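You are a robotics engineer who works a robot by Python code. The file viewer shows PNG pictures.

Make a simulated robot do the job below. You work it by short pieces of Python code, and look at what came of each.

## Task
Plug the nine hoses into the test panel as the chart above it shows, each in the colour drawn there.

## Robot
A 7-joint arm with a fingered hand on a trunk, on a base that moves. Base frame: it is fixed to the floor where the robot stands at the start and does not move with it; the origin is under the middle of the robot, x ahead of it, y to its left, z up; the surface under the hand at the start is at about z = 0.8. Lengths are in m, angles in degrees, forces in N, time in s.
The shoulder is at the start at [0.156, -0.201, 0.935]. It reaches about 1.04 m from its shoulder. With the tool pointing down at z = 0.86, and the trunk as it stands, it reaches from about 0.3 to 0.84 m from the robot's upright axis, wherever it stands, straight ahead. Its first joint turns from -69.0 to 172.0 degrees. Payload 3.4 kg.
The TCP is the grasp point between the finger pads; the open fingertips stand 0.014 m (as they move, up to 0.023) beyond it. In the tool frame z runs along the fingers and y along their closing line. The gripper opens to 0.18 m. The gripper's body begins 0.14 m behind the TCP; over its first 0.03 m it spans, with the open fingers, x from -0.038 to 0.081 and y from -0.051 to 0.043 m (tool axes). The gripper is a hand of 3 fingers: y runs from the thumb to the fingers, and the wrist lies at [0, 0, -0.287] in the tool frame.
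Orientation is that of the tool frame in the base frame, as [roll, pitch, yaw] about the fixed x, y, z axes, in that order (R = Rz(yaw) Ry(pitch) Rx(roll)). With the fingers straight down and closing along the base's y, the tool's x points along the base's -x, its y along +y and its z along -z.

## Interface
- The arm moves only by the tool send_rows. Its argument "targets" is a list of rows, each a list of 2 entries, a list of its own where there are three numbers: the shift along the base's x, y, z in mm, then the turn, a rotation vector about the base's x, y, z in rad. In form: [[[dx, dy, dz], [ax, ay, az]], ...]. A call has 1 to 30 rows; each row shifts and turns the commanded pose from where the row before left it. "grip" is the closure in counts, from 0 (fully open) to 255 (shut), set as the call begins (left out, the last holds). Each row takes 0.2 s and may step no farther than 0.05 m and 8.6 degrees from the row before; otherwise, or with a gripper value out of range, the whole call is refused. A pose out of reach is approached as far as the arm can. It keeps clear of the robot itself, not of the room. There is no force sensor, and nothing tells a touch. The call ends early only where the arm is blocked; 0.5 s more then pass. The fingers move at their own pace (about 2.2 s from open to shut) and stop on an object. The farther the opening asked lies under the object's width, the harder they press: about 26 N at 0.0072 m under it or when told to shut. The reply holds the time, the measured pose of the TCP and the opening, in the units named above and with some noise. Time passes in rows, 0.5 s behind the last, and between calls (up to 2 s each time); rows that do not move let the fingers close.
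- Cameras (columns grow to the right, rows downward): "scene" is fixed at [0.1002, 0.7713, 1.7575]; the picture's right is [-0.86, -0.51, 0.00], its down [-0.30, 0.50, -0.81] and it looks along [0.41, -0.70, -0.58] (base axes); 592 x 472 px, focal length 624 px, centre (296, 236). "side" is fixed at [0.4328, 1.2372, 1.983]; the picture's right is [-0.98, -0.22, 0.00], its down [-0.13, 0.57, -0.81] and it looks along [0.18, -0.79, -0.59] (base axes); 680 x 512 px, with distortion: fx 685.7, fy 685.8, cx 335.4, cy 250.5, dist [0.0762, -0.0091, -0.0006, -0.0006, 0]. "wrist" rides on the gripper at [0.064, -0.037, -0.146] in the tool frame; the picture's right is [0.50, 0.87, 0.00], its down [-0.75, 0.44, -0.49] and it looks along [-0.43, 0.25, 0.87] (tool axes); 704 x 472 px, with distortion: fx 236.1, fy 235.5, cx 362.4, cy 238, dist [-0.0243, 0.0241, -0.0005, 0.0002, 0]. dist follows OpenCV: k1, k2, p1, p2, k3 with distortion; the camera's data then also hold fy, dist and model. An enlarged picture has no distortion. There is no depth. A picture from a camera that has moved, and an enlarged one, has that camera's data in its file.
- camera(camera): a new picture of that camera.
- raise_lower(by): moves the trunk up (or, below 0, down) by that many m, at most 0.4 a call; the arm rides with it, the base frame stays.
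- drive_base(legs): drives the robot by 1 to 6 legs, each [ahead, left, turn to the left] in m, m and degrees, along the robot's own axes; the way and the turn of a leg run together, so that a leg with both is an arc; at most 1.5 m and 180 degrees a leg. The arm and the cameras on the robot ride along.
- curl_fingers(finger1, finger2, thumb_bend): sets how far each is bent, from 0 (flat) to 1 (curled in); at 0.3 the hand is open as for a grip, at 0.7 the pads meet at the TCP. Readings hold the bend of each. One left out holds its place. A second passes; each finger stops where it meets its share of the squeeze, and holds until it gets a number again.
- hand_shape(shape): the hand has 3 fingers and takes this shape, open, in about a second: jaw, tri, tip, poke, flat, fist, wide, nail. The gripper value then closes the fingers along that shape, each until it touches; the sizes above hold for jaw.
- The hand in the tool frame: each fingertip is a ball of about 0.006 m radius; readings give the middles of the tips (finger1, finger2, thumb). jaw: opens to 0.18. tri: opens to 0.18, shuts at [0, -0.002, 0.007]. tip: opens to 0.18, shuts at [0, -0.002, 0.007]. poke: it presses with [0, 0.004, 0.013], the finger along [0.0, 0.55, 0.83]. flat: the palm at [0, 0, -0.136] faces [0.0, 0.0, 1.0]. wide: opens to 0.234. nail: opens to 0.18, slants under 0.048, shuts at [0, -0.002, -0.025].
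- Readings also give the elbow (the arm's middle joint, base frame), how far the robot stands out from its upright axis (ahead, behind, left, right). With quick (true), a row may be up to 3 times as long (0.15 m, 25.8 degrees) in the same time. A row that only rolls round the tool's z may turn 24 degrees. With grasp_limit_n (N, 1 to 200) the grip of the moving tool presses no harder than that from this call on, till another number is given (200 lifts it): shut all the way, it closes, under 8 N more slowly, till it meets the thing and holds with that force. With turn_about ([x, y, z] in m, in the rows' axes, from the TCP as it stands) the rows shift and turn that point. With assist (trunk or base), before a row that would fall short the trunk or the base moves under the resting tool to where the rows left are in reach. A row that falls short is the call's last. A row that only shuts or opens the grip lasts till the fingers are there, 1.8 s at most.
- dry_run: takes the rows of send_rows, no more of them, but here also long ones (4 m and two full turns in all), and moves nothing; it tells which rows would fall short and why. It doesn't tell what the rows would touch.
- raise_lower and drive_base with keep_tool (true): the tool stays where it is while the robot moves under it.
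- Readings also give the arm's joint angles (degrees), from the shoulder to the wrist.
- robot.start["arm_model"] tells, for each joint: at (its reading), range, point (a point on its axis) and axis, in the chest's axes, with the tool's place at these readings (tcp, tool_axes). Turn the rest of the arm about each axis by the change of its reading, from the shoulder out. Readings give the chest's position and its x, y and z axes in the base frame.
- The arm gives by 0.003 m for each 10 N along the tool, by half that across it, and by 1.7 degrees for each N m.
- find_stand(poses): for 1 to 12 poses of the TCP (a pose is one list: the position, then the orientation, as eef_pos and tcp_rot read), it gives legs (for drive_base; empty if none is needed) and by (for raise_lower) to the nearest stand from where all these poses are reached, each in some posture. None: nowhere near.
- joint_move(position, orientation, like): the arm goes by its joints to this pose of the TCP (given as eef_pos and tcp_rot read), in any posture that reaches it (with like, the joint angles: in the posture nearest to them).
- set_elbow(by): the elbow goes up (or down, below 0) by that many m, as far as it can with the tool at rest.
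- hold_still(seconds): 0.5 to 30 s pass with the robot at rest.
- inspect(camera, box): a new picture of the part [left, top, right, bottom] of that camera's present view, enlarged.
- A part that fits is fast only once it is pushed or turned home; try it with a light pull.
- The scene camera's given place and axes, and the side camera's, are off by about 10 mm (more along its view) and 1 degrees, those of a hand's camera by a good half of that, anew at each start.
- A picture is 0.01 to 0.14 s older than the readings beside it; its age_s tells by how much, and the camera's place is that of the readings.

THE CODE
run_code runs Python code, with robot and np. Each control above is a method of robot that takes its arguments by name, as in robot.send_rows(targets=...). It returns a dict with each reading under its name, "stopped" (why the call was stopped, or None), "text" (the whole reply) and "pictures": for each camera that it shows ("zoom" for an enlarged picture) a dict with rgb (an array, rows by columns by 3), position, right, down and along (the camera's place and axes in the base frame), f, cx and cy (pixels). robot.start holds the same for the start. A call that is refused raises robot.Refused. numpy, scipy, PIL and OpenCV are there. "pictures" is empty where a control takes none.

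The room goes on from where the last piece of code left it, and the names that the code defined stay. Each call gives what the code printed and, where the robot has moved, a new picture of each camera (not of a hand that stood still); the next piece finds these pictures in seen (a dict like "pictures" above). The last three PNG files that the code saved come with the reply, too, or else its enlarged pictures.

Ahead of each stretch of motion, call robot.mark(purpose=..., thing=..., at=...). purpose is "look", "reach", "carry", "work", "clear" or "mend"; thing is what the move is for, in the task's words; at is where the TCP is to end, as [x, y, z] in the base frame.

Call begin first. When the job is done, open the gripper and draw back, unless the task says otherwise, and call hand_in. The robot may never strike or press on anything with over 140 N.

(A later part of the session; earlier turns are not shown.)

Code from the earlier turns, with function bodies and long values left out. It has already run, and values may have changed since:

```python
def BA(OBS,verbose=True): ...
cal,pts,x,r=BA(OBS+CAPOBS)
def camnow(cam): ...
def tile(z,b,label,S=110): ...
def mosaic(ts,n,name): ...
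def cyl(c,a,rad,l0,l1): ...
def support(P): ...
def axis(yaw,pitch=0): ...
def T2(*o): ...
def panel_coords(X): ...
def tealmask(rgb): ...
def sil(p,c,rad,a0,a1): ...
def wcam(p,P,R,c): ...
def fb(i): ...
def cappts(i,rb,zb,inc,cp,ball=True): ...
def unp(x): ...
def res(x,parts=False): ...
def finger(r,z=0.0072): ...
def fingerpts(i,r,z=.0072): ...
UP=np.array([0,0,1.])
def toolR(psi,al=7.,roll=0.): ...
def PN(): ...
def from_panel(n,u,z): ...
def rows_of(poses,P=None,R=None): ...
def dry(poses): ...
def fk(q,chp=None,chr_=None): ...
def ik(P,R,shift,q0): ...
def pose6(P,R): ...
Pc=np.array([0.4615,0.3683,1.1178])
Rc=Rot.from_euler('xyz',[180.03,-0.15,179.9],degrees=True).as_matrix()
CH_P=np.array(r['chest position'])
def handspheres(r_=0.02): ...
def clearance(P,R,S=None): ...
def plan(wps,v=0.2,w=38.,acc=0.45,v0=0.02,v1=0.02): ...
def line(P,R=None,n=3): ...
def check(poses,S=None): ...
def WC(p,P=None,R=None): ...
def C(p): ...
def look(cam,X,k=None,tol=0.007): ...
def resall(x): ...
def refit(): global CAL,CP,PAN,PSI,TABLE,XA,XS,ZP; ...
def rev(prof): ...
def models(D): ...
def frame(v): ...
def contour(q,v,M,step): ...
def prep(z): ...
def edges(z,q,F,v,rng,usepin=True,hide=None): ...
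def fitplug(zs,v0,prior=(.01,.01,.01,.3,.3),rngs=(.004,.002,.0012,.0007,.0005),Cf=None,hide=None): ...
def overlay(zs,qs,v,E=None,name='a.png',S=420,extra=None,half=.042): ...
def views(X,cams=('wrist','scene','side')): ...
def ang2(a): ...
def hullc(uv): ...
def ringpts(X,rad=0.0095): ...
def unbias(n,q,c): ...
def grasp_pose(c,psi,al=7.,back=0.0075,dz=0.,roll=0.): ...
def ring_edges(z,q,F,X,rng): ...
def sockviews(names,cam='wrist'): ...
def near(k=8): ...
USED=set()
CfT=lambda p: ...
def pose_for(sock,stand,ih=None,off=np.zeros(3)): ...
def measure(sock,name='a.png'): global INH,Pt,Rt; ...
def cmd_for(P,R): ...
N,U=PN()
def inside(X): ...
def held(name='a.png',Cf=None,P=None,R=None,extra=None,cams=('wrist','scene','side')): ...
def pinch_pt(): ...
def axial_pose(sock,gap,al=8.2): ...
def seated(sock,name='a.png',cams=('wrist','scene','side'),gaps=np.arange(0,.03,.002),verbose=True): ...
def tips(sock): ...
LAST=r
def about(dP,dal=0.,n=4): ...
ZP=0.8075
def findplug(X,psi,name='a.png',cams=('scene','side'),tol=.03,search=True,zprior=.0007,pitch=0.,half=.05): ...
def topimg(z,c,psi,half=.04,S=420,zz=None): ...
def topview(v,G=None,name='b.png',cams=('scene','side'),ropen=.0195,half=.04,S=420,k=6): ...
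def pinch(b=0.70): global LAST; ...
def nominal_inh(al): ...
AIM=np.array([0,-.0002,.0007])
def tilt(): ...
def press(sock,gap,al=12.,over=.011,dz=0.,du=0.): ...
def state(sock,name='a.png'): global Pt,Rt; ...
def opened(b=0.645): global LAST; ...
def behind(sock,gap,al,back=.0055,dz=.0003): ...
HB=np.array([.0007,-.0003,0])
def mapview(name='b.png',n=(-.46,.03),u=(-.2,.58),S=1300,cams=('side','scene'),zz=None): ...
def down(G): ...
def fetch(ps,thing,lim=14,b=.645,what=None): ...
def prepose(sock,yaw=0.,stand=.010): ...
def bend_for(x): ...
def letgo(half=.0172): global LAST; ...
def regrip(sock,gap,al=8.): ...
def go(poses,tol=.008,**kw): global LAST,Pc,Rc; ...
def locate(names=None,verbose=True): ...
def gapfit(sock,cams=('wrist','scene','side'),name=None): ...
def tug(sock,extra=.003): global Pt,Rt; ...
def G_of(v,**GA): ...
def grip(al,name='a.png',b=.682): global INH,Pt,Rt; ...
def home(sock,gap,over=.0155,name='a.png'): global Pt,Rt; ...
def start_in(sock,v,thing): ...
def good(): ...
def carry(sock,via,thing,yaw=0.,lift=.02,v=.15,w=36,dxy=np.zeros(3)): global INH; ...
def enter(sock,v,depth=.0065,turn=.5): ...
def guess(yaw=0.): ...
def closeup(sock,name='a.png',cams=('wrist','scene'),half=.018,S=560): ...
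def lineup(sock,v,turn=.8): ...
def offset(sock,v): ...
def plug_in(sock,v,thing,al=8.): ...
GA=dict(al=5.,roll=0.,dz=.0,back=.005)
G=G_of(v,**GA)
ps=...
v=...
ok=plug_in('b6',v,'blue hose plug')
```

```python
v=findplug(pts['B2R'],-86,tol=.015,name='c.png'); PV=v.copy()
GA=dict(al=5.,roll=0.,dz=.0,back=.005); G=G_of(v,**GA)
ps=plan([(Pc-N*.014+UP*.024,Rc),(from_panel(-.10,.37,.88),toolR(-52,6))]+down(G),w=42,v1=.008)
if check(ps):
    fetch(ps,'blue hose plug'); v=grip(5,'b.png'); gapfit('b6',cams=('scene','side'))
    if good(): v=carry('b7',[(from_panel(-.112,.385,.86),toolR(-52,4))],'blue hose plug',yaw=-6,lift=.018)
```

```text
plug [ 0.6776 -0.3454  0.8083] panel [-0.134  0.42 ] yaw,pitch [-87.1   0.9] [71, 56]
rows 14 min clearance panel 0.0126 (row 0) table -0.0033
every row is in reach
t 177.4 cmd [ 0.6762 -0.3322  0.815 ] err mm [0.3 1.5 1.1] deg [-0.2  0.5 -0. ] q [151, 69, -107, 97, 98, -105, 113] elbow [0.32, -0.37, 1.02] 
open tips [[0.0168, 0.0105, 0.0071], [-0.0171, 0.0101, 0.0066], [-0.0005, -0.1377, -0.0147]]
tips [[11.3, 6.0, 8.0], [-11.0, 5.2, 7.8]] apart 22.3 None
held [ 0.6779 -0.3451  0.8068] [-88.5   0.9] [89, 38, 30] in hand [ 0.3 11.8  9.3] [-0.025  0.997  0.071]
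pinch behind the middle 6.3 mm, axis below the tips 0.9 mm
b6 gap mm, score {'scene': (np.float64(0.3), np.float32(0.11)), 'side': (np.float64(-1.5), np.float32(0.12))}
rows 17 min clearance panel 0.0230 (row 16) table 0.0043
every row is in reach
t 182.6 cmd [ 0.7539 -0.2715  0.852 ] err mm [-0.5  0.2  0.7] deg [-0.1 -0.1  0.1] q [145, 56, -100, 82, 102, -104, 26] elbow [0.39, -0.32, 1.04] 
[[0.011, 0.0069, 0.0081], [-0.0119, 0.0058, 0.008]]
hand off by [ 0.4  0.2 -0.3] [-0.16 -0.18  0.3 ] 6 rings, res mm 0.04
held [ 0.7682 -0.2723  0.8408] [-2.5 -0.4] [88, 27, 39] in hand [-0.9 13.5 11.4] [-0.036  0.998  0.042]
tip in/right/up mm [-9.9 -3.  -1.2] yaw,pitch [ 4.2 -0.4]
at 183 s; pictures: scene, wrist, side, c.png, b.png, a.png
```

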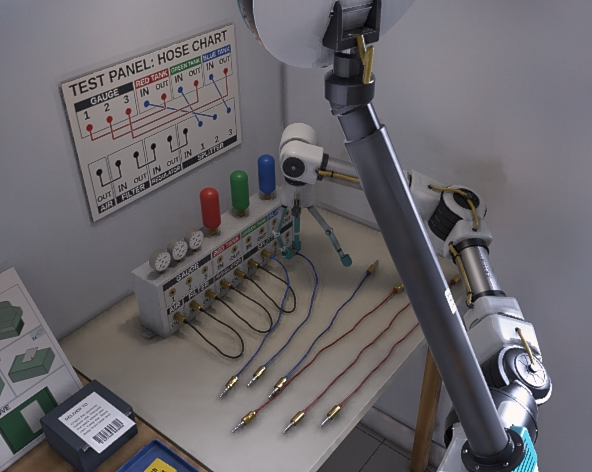

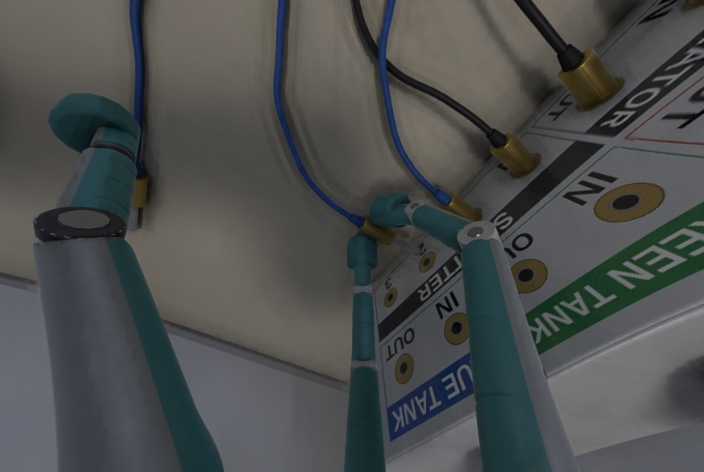

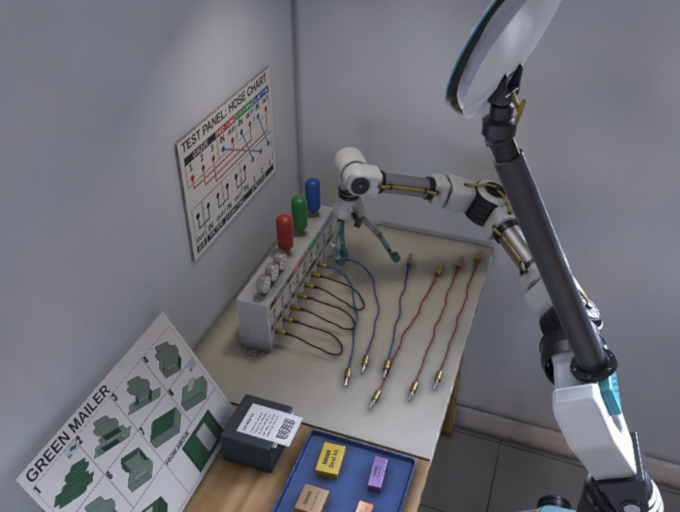

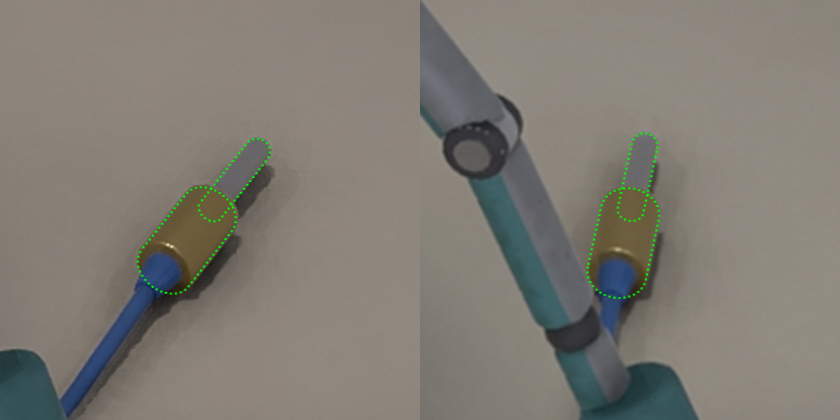

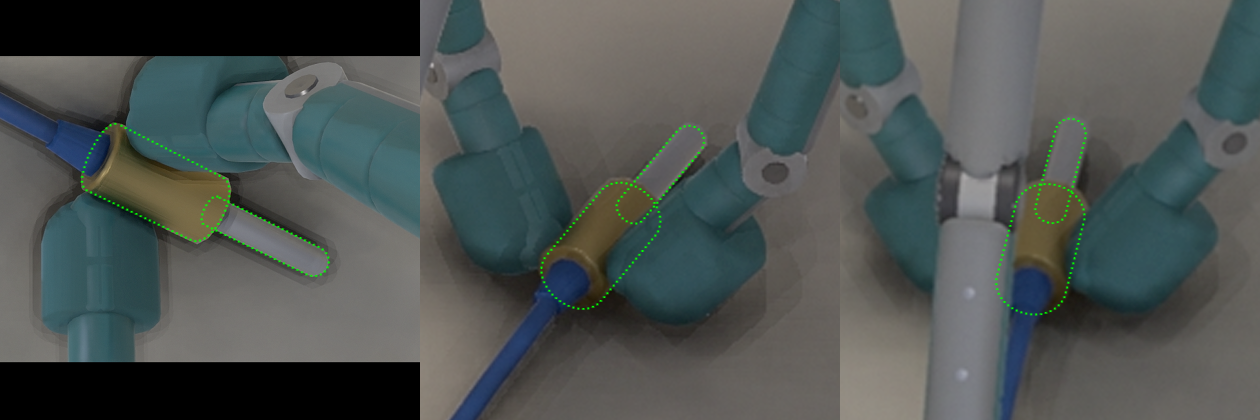

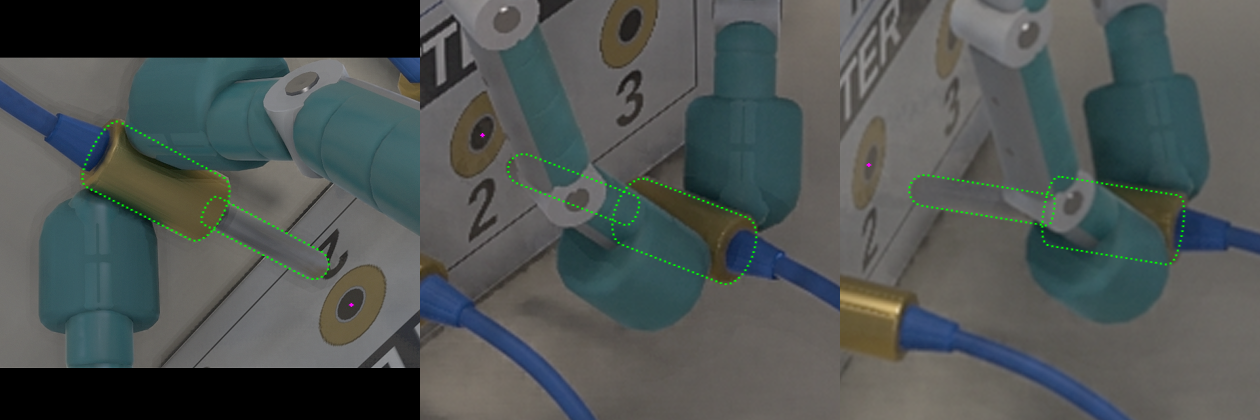

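```python
ok=plug_in('b7',v,'blue hose plug'); print(ok)
if ok: v=findplug(pts['B3R'],-89,tol=.015,name='c.png'); PV=v.copy()
```

```text
clearance at entry 0.0082
t 184.2 cmd [ 0.7741 -0.2734  0.8536] err mm [0.  1.1 1. ] deg [-0.4  0.   0.4] q [145, 53, -102, 76, 102, -102, 26] elbow [0.4, -0.31, 1.05] 
hand off by [0.4 0.4 0.4] [-0.41 -0.08  0.36] 6 rings, res mm 0.04
b7 gap mm 20.6 (coarse 18) axis at the face right/up [-0.5  1.4] yaw,pitch [-0.1 -2. ] [66, 16, 17]
tips from the socket [[-39.4, -11.4, 4.4], [-38.4, 10.4, 5.1]]
t 186.4 cmd [ 0.7623 -0.2713  0.8483] err mm [0.1 1.  1.8] deg [-0.2 -0.3  0.2] q [146, 60, -101, 88, 99, -98, 35] elbow [0.37, -0.34, 1.04] 
tips [[5.0, 2.3, 8.2], [-6.0, 2.6, 8.2]] apart 11.0 None
hand off by [1.6 0.6 1.2] [-0.29 -0.31  0.34] 6 rings, res mm 0.05
tips from the socket [[-53.0, -5.9, -0.0], [-52.7, 5.1, 0.1]]
t 189.9 cmd [ 0.7982 -0.2757  0.8484] err mm [-5.6  1.6  2.7] deg [-0.3  0.4  0.3] q [144, 54, -101, 79, 98, -97, 30] elbow [0.4, -0.31, 1.04] 
[[0.006, -0.0041, 0.0035], [-0.0072, -0.005, 0.0051]]
hand off by [-4.6  0.9  1.8] [-0.23  0.44  0.44] 5 rings, res mm 0.04
b7 gap mm -0.1 (coarse 0) axis at the face right/up [-0.9  1.3] yaw,pitch [0.1 0.9] [21, 3, 2]
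tips from the socket [[-30.2, -6.3, 4.5], [-30.8, 6.9, 2.9]]
tips from the socket [[-30.2, -6.3, 4.5], [-30.8, 6.9, 2.9]]
t 191.3 cmd [ 0.783  -0.274   0.8484] err mm [-1.7  1.7  3.6] deg [-0.3 -0.3  0.3] q [146, 57, -102, 83, 99, -97, 32] elbow [0.39, -0.33, 1.05] 
hand off by [-0.   0.5  3.3] [-0.29 -0.29  0.43] 5 rings, res mm 0.05
tips from the socket [[-31.4, -6.3, 2.9], [-31.6, 5.3, 2.9]]
eased 15.2 mm, tips moved -1.0 mm [[0.0058, 0.0048, 0.0079], [-0.0058, 0.0045, 0.0079]]
True
plug [ 0.5852 -0.3445  0.8082] panel [-0.225  0.43 ] yaw,pitch [-89.4   0.7] [73, 56]
at 191 s; pictures: scene, wrist, side, b.png, a.png, c.png
```

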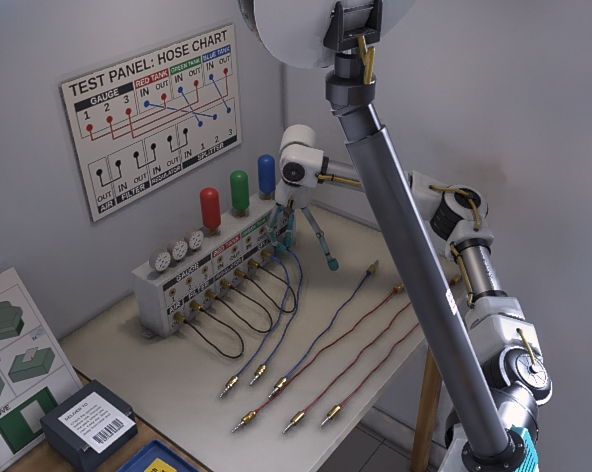

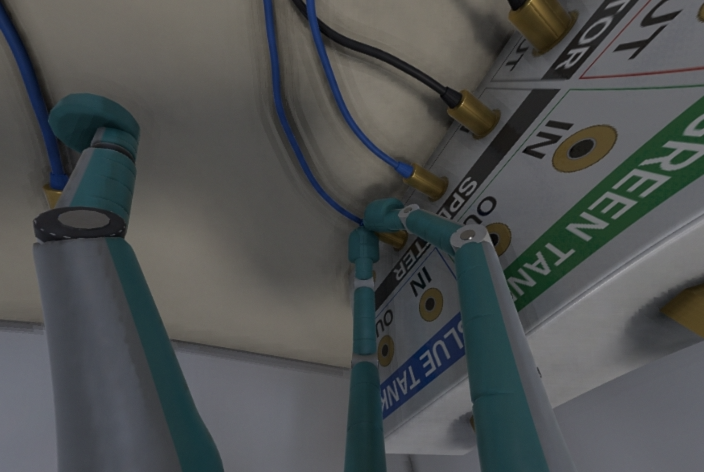

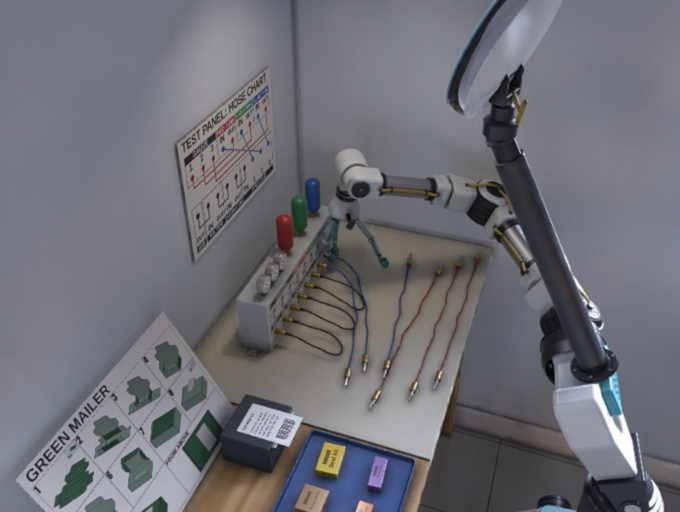

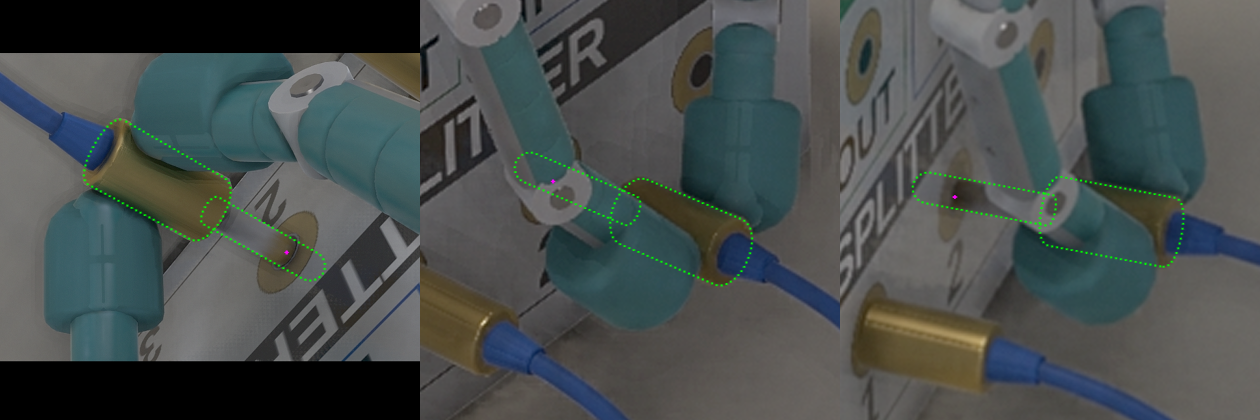

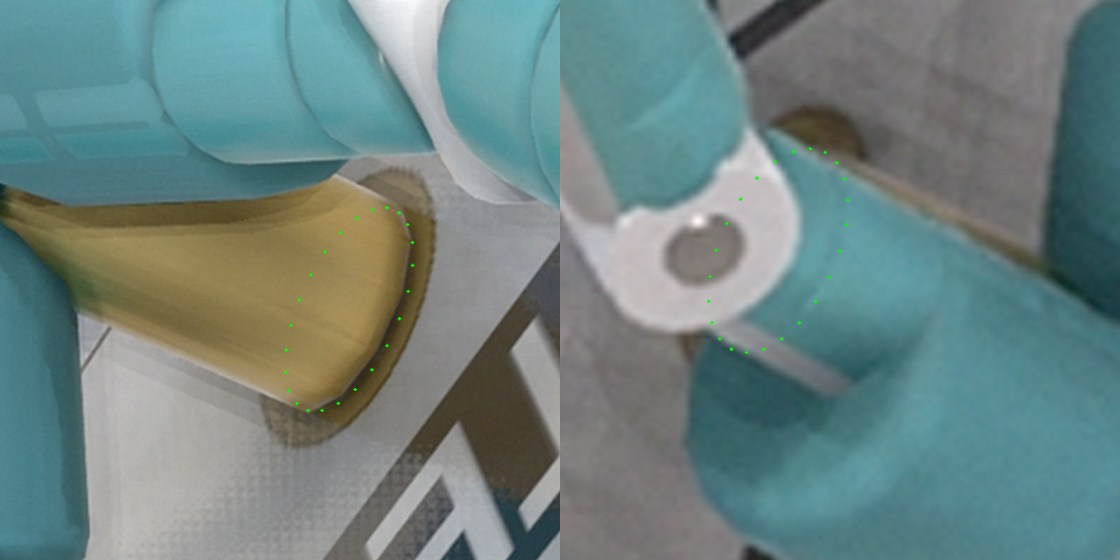

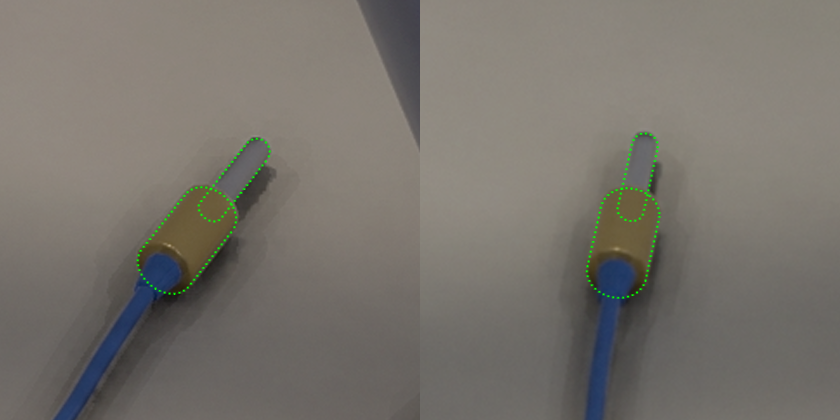

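```python
import inspect as _i
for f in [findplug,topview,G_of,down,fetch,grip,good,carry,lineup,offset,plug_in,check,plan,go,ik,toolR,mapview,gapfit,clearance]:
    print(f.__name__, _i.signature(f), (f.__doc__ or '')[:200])
print(Pc, USED, HB, AIM)
print(LAST['text'] if isinstance(LAST,dict) else LAST)
mapview('m.png',n=(-.52,.03),u=(-.2,.6),S=1500)
```

```text
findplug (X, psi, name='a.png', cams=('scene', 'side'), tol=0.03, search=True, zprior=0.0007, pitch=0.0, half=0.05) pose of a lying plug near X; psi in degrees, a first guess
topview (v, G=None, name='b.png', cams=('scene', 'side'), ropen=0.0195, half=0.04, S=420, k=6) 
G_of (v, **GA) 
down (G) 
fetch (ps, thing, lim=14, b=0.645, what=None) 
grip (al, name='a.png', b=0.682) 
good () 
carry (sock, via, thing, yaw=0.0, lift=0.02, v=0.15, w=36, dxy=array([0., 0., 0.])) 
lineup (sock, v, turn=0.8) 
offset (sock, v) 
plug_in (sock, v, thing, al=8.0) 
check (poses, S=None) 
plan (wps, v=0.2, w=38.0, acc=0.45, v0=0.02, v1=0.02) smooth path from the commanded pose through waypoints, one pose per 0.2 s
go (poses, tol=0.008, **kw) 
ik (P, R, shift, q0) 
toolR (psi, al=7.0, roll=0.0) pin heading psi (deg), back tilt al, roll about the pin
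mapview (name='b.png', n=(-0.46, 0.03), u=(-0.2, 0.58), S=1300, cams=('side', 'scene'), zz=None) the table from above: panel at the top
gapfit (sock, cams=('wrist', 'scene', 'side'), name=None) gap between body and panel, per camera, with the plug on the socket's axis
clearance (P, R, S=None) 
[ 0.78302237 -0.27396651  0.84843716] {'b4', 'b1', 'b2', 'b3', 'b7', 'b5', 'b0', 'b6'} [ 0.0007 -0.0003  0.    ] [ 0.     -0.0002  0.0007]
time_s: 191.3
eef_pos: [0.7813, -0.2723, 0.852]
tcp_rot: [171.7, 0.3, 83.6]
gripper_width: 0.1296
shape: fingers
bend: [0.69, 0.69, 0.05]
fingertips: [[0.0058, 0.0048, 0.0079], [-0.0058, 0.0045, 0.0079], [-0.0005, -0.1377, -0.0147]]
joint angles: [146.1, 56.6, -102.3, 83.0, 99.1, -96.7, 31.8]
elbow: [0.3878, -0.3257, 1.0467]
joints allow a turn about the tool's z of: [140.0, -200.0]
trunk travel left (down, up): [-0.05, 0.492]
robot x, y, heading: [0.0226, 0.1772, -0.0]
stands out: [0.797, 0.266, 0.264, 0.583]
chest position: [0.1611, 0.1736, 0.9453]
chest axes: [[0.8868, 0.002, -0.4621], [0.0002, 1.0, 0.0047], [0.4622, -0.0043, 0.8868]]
at 191 s; pictures: none, as the robot has not moved
```

```python
v=findplug(np.array([0.5852,-0.3445,ZP]),-89.4,tol=.015,name='c.png')
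print(v)
GA=dict(al=5.,roll=0.,dz=-.0007,back=.005); G=G_of(v,**GA)
print(G)
topview(v,G,half=.17,k=3,S=520)
print(panel_coords(Pc))
ps=plan([(Pc-N*.014+UP*.024,Rc),(from_panel(-.14,.40,.885),toolR(-48,6))]+down(G),w=42,v1=.008)
print(len(ps)); print(check(ps))
```

```text
plug [ 0.5852 -0.3444  0.8083] panel [-0.225  0.43 ] yaw,pitch [-89.3   0.7] [73, 56]
[ 0.58517017 -0.34442428  0.80829442 -1.5580372   0.01229009]
(array([ 0.58430525, -0.33119944,  0.81433522]), array([[ 0.9999186 ,  0.01271023,  0.001112  ],
       [ 0.01275878, -0.99611361, -0.08714865],
       [ 0.        ,  0.08715574, -0.9961947 ]]))
[-0.03711645  0.33656717  0.00672527]
14
rows 14 min clearance panel 0.0124 (row 0) table -0.0040
every row is in reach
True
at 191 s; pictures: scene, wrist, side, c.png, b.png
```

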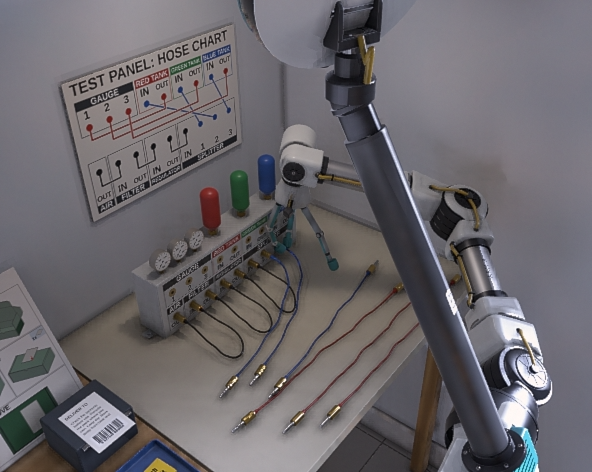

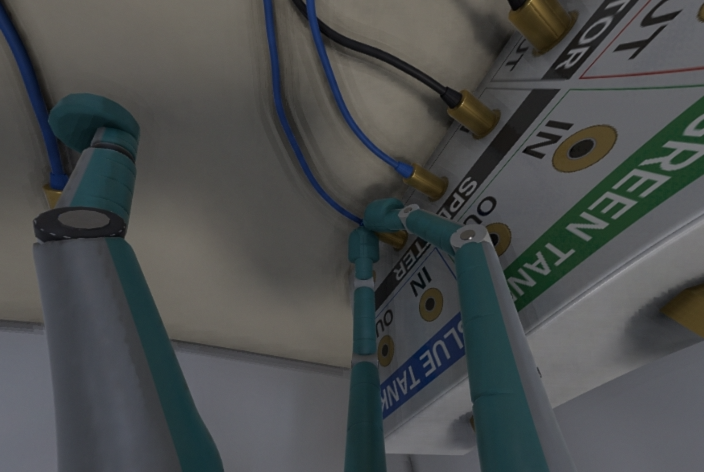

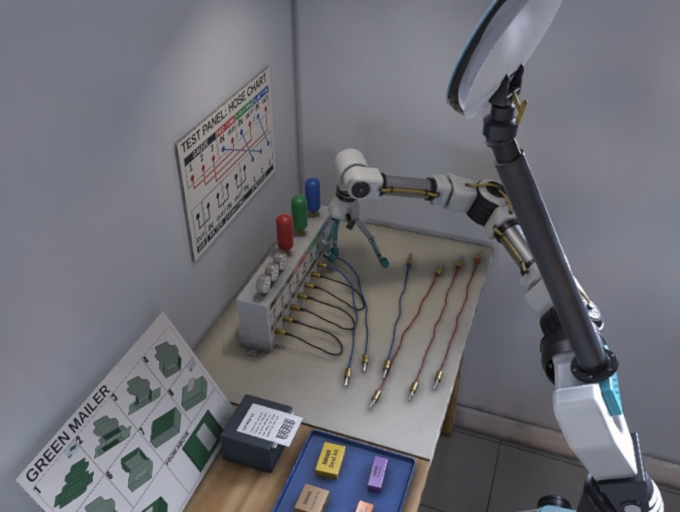

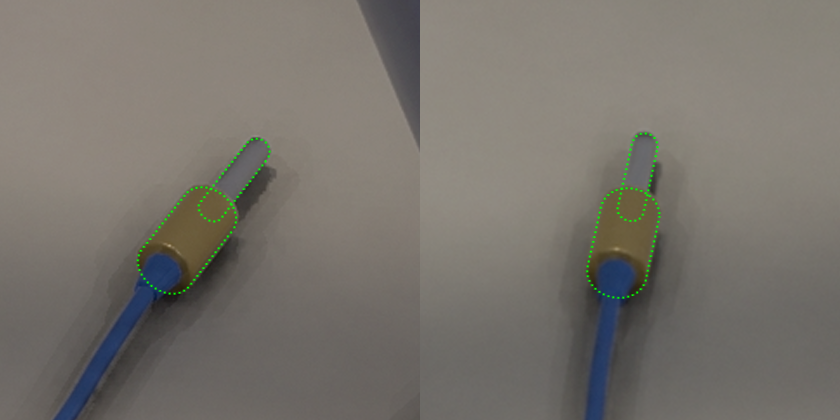

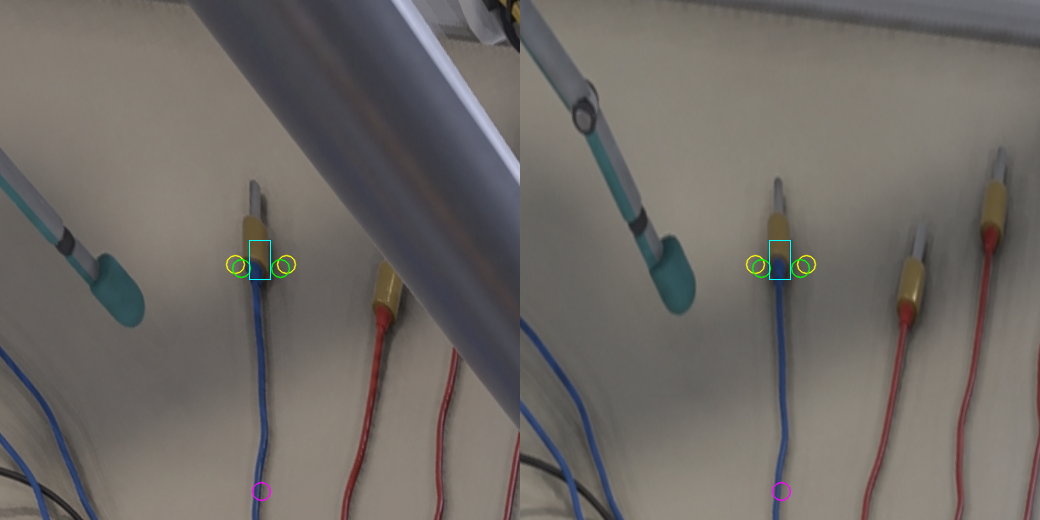

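```python
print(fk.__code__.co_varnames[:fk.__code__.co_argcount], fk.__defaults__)
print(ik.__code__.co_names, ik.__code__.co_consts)
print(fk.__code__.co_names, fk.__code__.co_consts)
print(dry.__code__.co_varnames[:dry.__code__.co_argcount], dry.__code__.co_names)
q=np.array(LAST['joint angles'] if 'joint angles' in LAST else LAST.get('joint_angles'))
print(LAST.keys())
r=ik(G[0],G[1],np.zeros(3),q); print(r)
print(robot.start['arm_model'])
print(CH_P)
```

```text
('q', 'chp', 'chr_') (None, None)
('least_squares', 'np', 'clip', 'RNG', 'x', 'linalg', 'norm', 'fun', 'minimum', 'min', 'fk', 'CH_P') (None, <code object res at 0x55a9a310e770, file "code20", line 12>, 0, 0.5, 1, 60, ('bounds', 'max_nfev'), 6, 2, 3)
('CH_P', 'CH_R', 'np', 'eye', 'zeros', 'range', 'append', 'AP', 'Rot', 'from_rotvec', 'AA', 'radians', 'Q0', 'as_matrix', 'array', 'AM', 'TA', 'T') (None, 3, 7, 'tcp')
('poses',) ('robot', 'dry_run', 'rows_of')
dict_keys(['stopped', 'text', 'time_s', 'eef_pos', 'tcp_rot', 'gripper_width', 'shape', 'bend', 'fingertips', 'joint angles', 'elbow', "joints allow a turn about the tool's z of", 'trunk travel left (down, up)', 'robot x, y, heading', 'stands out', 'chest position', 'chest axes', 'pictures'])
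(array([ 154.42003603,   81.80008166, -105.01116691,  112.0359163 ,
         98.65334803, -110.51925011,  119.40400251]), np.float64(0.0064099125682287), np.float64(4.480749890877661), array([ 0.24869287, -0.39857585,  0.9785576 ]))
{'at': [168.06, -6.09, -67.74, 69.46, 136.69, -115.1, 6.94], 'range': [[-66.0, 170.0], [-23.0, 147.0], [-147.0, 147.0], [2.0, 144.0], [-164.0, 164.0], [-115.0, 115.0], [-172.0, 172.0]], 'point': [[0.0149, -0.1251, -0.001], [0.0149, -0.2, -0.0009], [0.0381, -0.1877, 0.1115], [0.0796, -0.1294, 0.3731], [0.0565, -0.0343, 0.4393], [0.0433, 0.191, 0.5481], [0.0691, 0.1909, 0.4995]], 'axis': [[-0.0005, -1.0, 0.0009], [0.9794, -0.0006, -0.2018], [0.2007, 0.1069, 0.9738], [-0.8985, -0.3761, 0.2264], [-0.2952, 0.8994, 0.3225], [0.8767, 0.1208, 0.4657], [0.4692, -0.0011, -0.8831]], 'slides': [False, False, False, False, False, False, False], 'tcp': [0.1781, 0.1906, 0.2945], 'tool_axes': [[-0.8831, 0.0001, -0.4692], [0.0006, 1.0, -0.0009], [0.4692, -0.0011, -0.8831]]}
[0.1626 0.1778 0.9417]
at 191 s; pictures: none, as the robot has not moved
```

```python
fetch(ps,'blue hose plug',what=None)
v=grip(5,'b.png'); gapfit('b7',cams=('scene','side'))
print(good(), LAST['joint angles'], LAST['elbow'], LAST['stands out'])
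```

```text
t 196.0 cmd [ 0.5843 -0.3312  0.8143] err mm [-0.3 -0.1 -0.5] deg [-0.2  0.2  0.3] q [152, 82, -102, 114, 99, -112, 121] elbow [0.25, -0.4, 0.98] 
open tips [[0.0182, 0.0099, 0.0074], [-0.0181, 0.0094, 0.007], [-0.0005, -0.1377, -0.0147]]
tips [[11.2, 5.9, 7.7], [-11.4, 7.4, 7.4]] apart 22.7 None
held [ 0.5858 -0.345   0.8068] [-85.4   0.8] [83, 41, 26] in hand [ 0.6 12.8  8.6] [0.067 0.995 0.074]
pinch behind the middle 6.2 mm, axis below the tips 0.6 mm
b7 gap mm, score {'scene': (np.float64(-0.2), np.float32(0.1)), 'side': (np.float64(-1.8), np.float32(0.12))}
True [152.1, 81.8, -101.7, 113.4, 98.9, -111.7, 120.6] [0.2492, -0.3984, 0.9774] [0.65, 0.267, 0.264, 0.655]
at 197 s; pictures: scene, wrist, side, b.png
```

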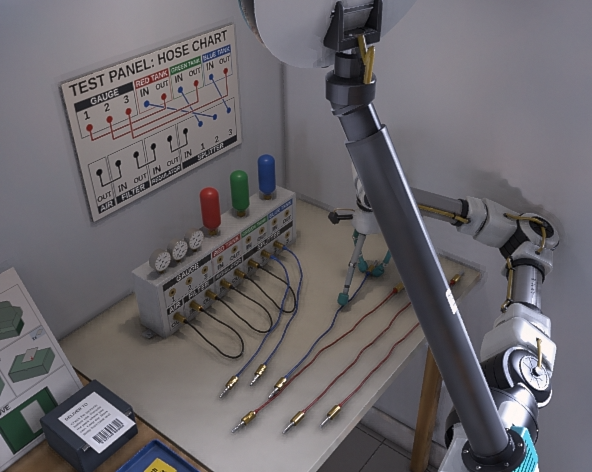

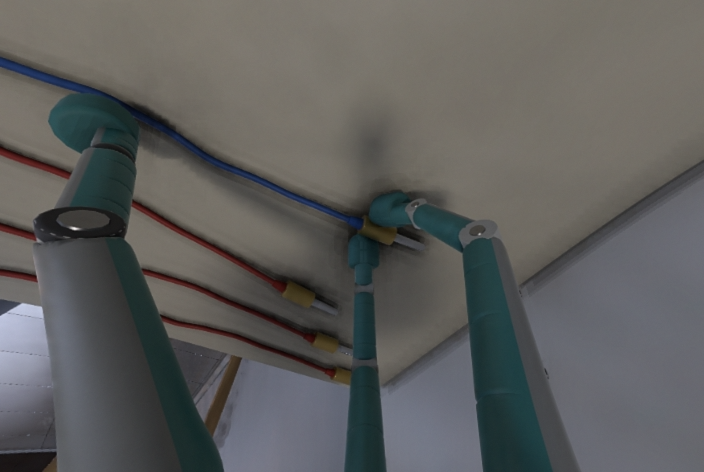

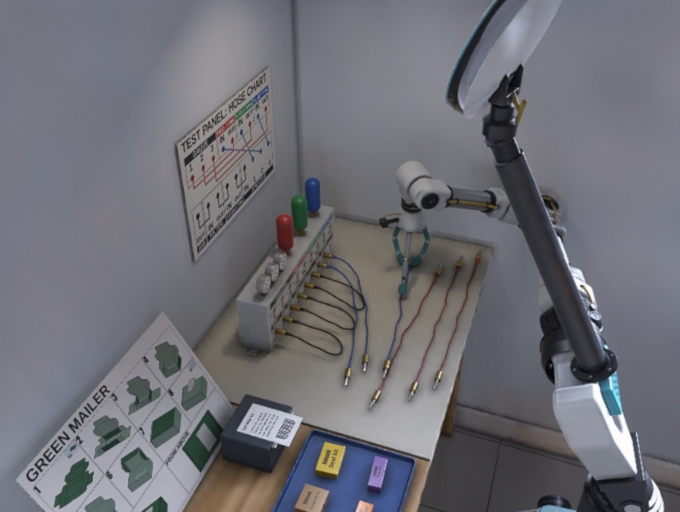

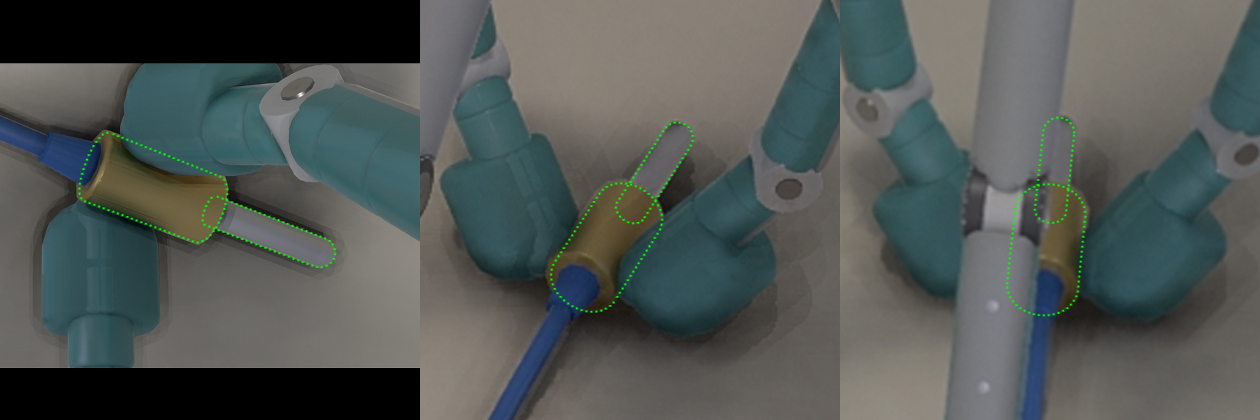

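```python
print(panel_coords(Pc))
v=carry('b8',[(from_panel(-.195,.475,.838),toolR(-66,4)),(from_panel(-.115,.44,.846),toolR(-28,4))],'blue hose plug',yaw=-3,lift=.016)
```

```text
[-0.22783149  0.41651639 -0.02737667]
rows 16 min clearance panel 0.0293 (row 15) table 0.0042
every row is in reach
t 201.2 cmd [ 0.7474 -0.3186  0.8513] err mm [0.4 2.  0.8] deg [-0.2 -0.3  0.1] q [145, 58, -100, 78, 100, -105, 23] elbow [0.38, -0.34, 1.04] 
[[0.0125, 0.0071, 0.0083], [-0.0111, 0.0084, 0.0081]]
hand off by [1.2 0.7 1. ] [-0.29 -0.31  0.21] 4 rings, res mm 0.05
held [ 0.7622 -0.3182  0.8444] [0.5 0.6] [87, 31, 37] in hand [ 0.6 13.2  8.5] [0.068 0.997 0.029]
tip in/right/up mm [-10.7  -7.    3.1] yaw,pitch [7.1 0.6]
at 201 s; pictures: scene, wrist, side, a.png
```

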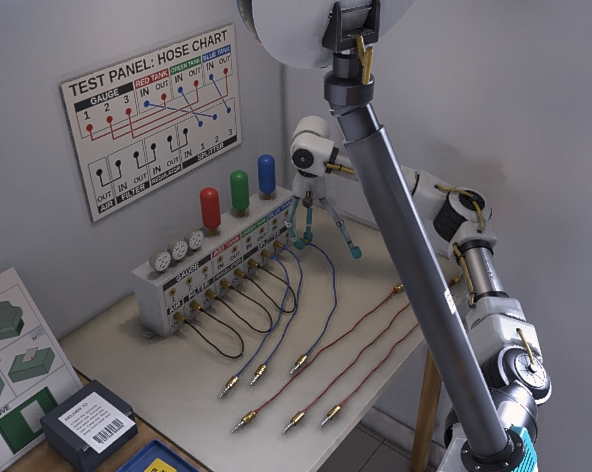

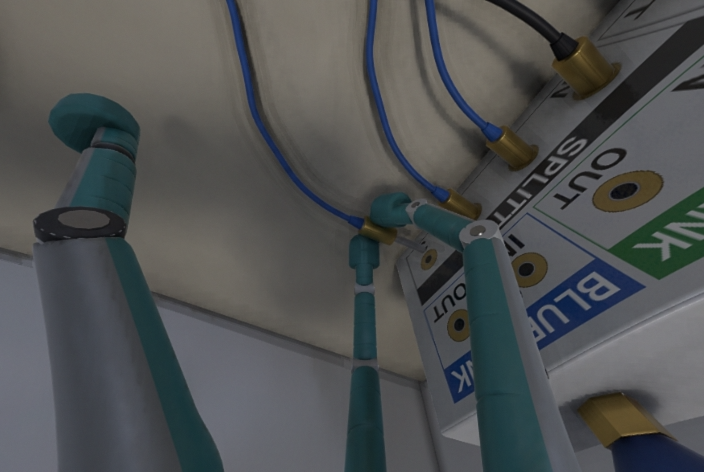

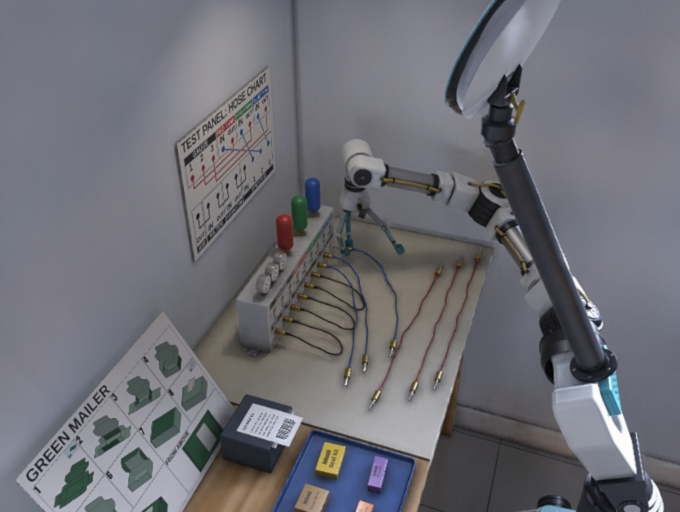

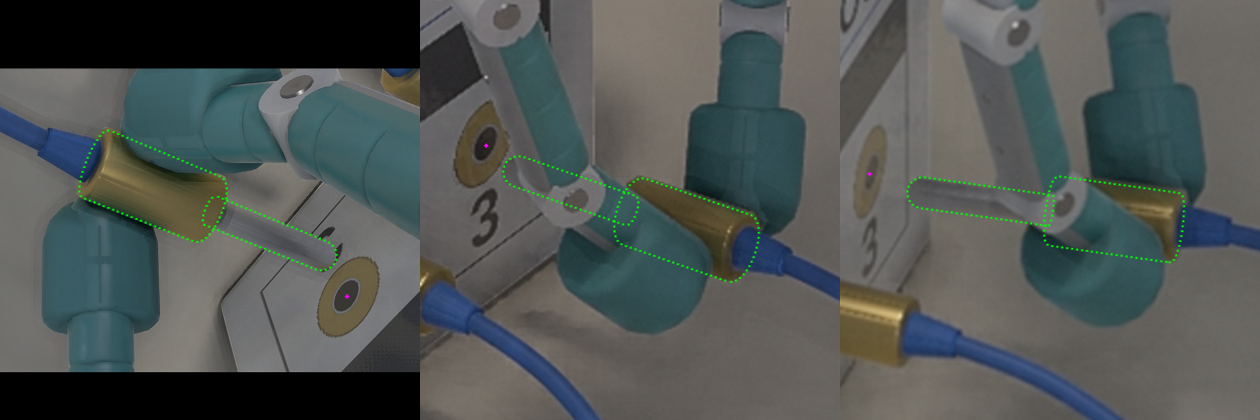

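```python
v=lineup('b8',v); print(offset('b8',v))
```

```text
clearance at entry 0.0088
t 202.5 cmd [ 0.7546 -0.3207  0.8494] err mm [ 0.7 -0.3  1.4] deg [-0.3 -0.1  0.2] q [144, 57, -100, 75, 100, -105, 28] elbow [0.39, -0.33, 1.04] 
hand off by [ 1.3 -0.2  0.6] [-0.34 -0.18  0.3 ] 4 rings, res mm 0.05
held [ 0.769  -0.3222  0.8424] [-5.7 -0.8] [84, 22, 34] in hand [ 0.9 13.   8. ] [0.06  0.997 0.044]
tip in/right/up mm [-3.1  0.7  0. ] yaw,pitch [ 1.  -0.8]
(np.float64(0.0011097678308341426), np.float64(1.3202879988593395))
at 202 s; pictures: scene, wrist, side, c.png
```

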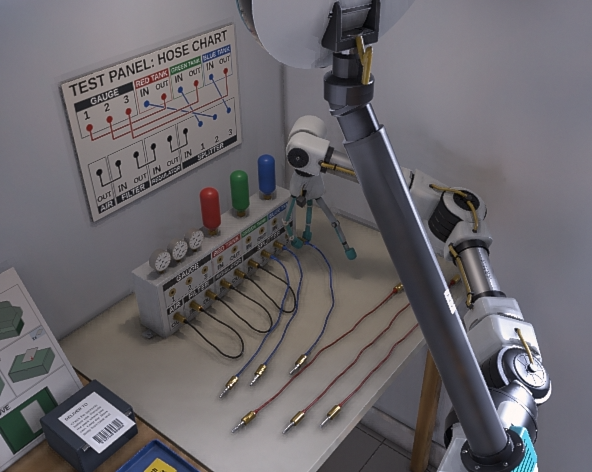

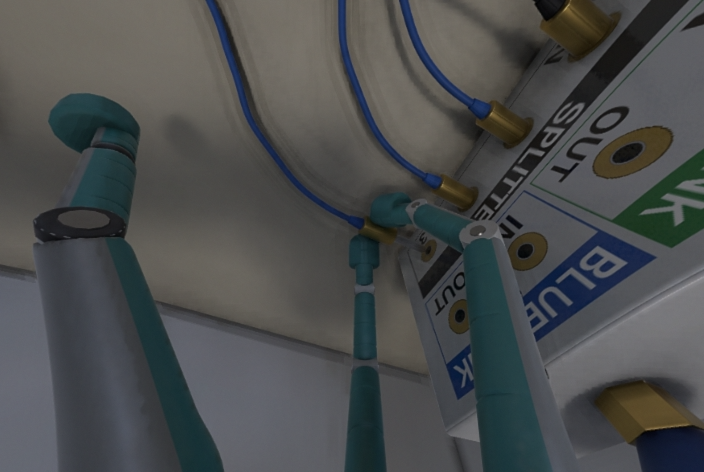

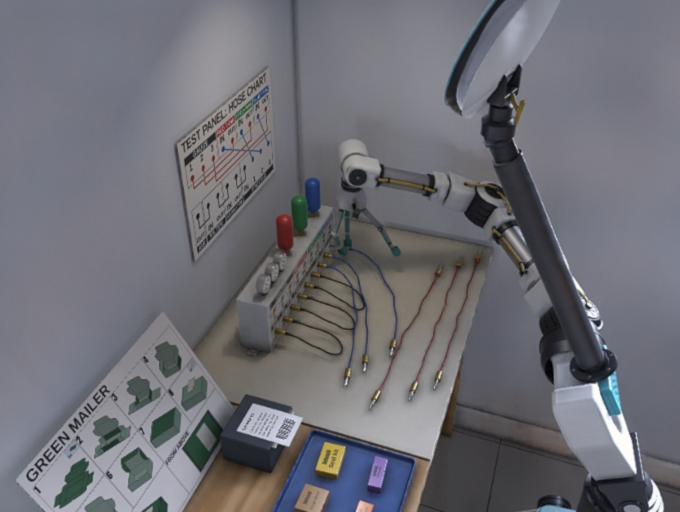

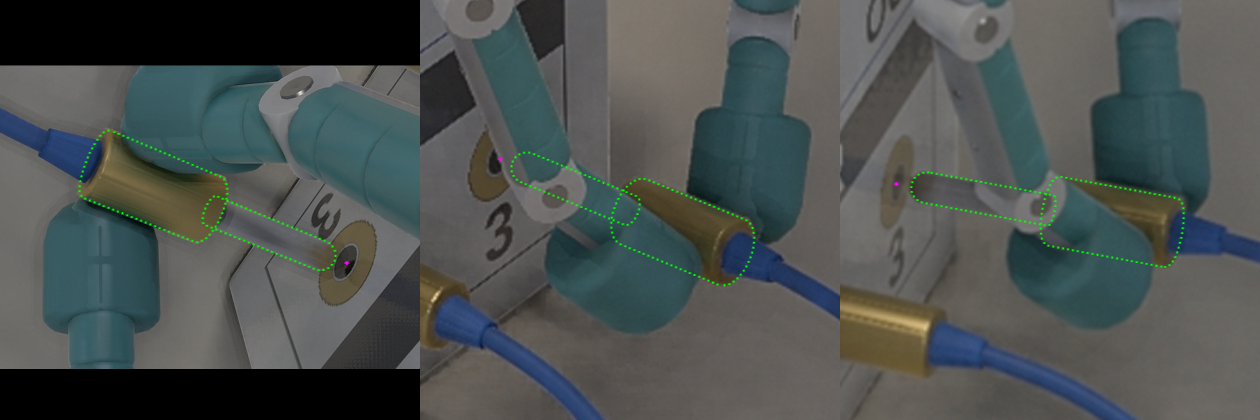

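```python
ok=plug_in('b8',v,'blue hose plug'); print(ok)
mapview('m.png',n=(-.46,.03),u=(-.2,.58),S=1300)
```

```text
clearance at entry 0.0089
t 204.0 cmd [ 0.7683 -0.3206  0.8494] err mm [-0.1  0.4  2. ] deg [-0.  -0.1  0.1] q [143, 55, -99, 72, 99, -104, 27] elbow [0.4, -0.32, 1.04] 
hand off by [1.  0.5 0.7] [-0.   -0.05  0.14] 4 rings, res mm 0.05
b8 gap mm 20.0 (coarse 18) axis at the face right/up [-0.7  1.4] yaw,pitch [-0.6 -0.1] [61, 15, 15]
tips from the socket [[-37.4, -12.7, 0.4], [-37.4, 10.9, 0.6]]
t 206.0 cmd [ 0.7573 -0.3191  0.8483] err mm [0.1 0.2 0.8] deg [-0.2  0.2  0.2] q [144, 62, -99, 84, 97, -99, 28] elbow [0.36, -0.35, 1.03] 
tips [[5.9, 1.7, 6.6], [-6.0, 1.1, 7.3]] apart 11.9 None
hand off by [1.2 0.5 0.6] [-0.14 -0.05  0.29] 4 rings, res mm 0.04
tips from the socket [[-53.7, -6.7, 0.8], [-54.2, 5.2, 0.1]]
t 209.3 cmd [ 0.7926 -0.3236  0.8482] err mm [-8.2  0.7  3.4] deg [-0.   0.6  0.1] q [142, 56, -98, 74, 96, -99, 24] elbow [0.39, -0.33, 1.03] 
[[0.0067, -0.0029, 0.0062], [-0.0061, -0.0025, 0.0059]]
hand off by [-6.5  0.   2.7] [-0.11  0.53  0.15] 4 rings, res mm 0.05
b8 gap mm 0.1 (coarse 0) axis at the face right/up [-0.5  1. ] yaw,pitch [-0.2  1.8] [21, 0, 2]
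tips from the socket [[-30.4, -5.8, 2.7], [-30.1, 7.0, 3.1]]
tips from the socket [[-30.4, -5.8, 2.7], [-30.1, 7.0, 3.1]]
t 210.7 cmd [ 0.7774 -0.3219  0.8482] err mm [ 1.  -0.1  3.6] deg [-0.1 -0.2  0.1] q [142, 59, -98, 78, 96, -99, 26] elbow [0.38, -0.33, 1.03] 
hand off by [ 2.6 -0.1  2.1] [-0.19 -0.35  0.21] 4 rings, res mm 0.05
tips from the socket [[-31.8, -6.8, 3.2], [-31.9, 5.8, 3.1]]
eased 15.2 mm, tips moved -1.6 mm [[0.0068, 0.0019, 0.0058], [-0.0058, 0.0018, 0.0059]]
True
at 211 s; pictures: scene, wrist, side, b.png, a.png, m.png
```

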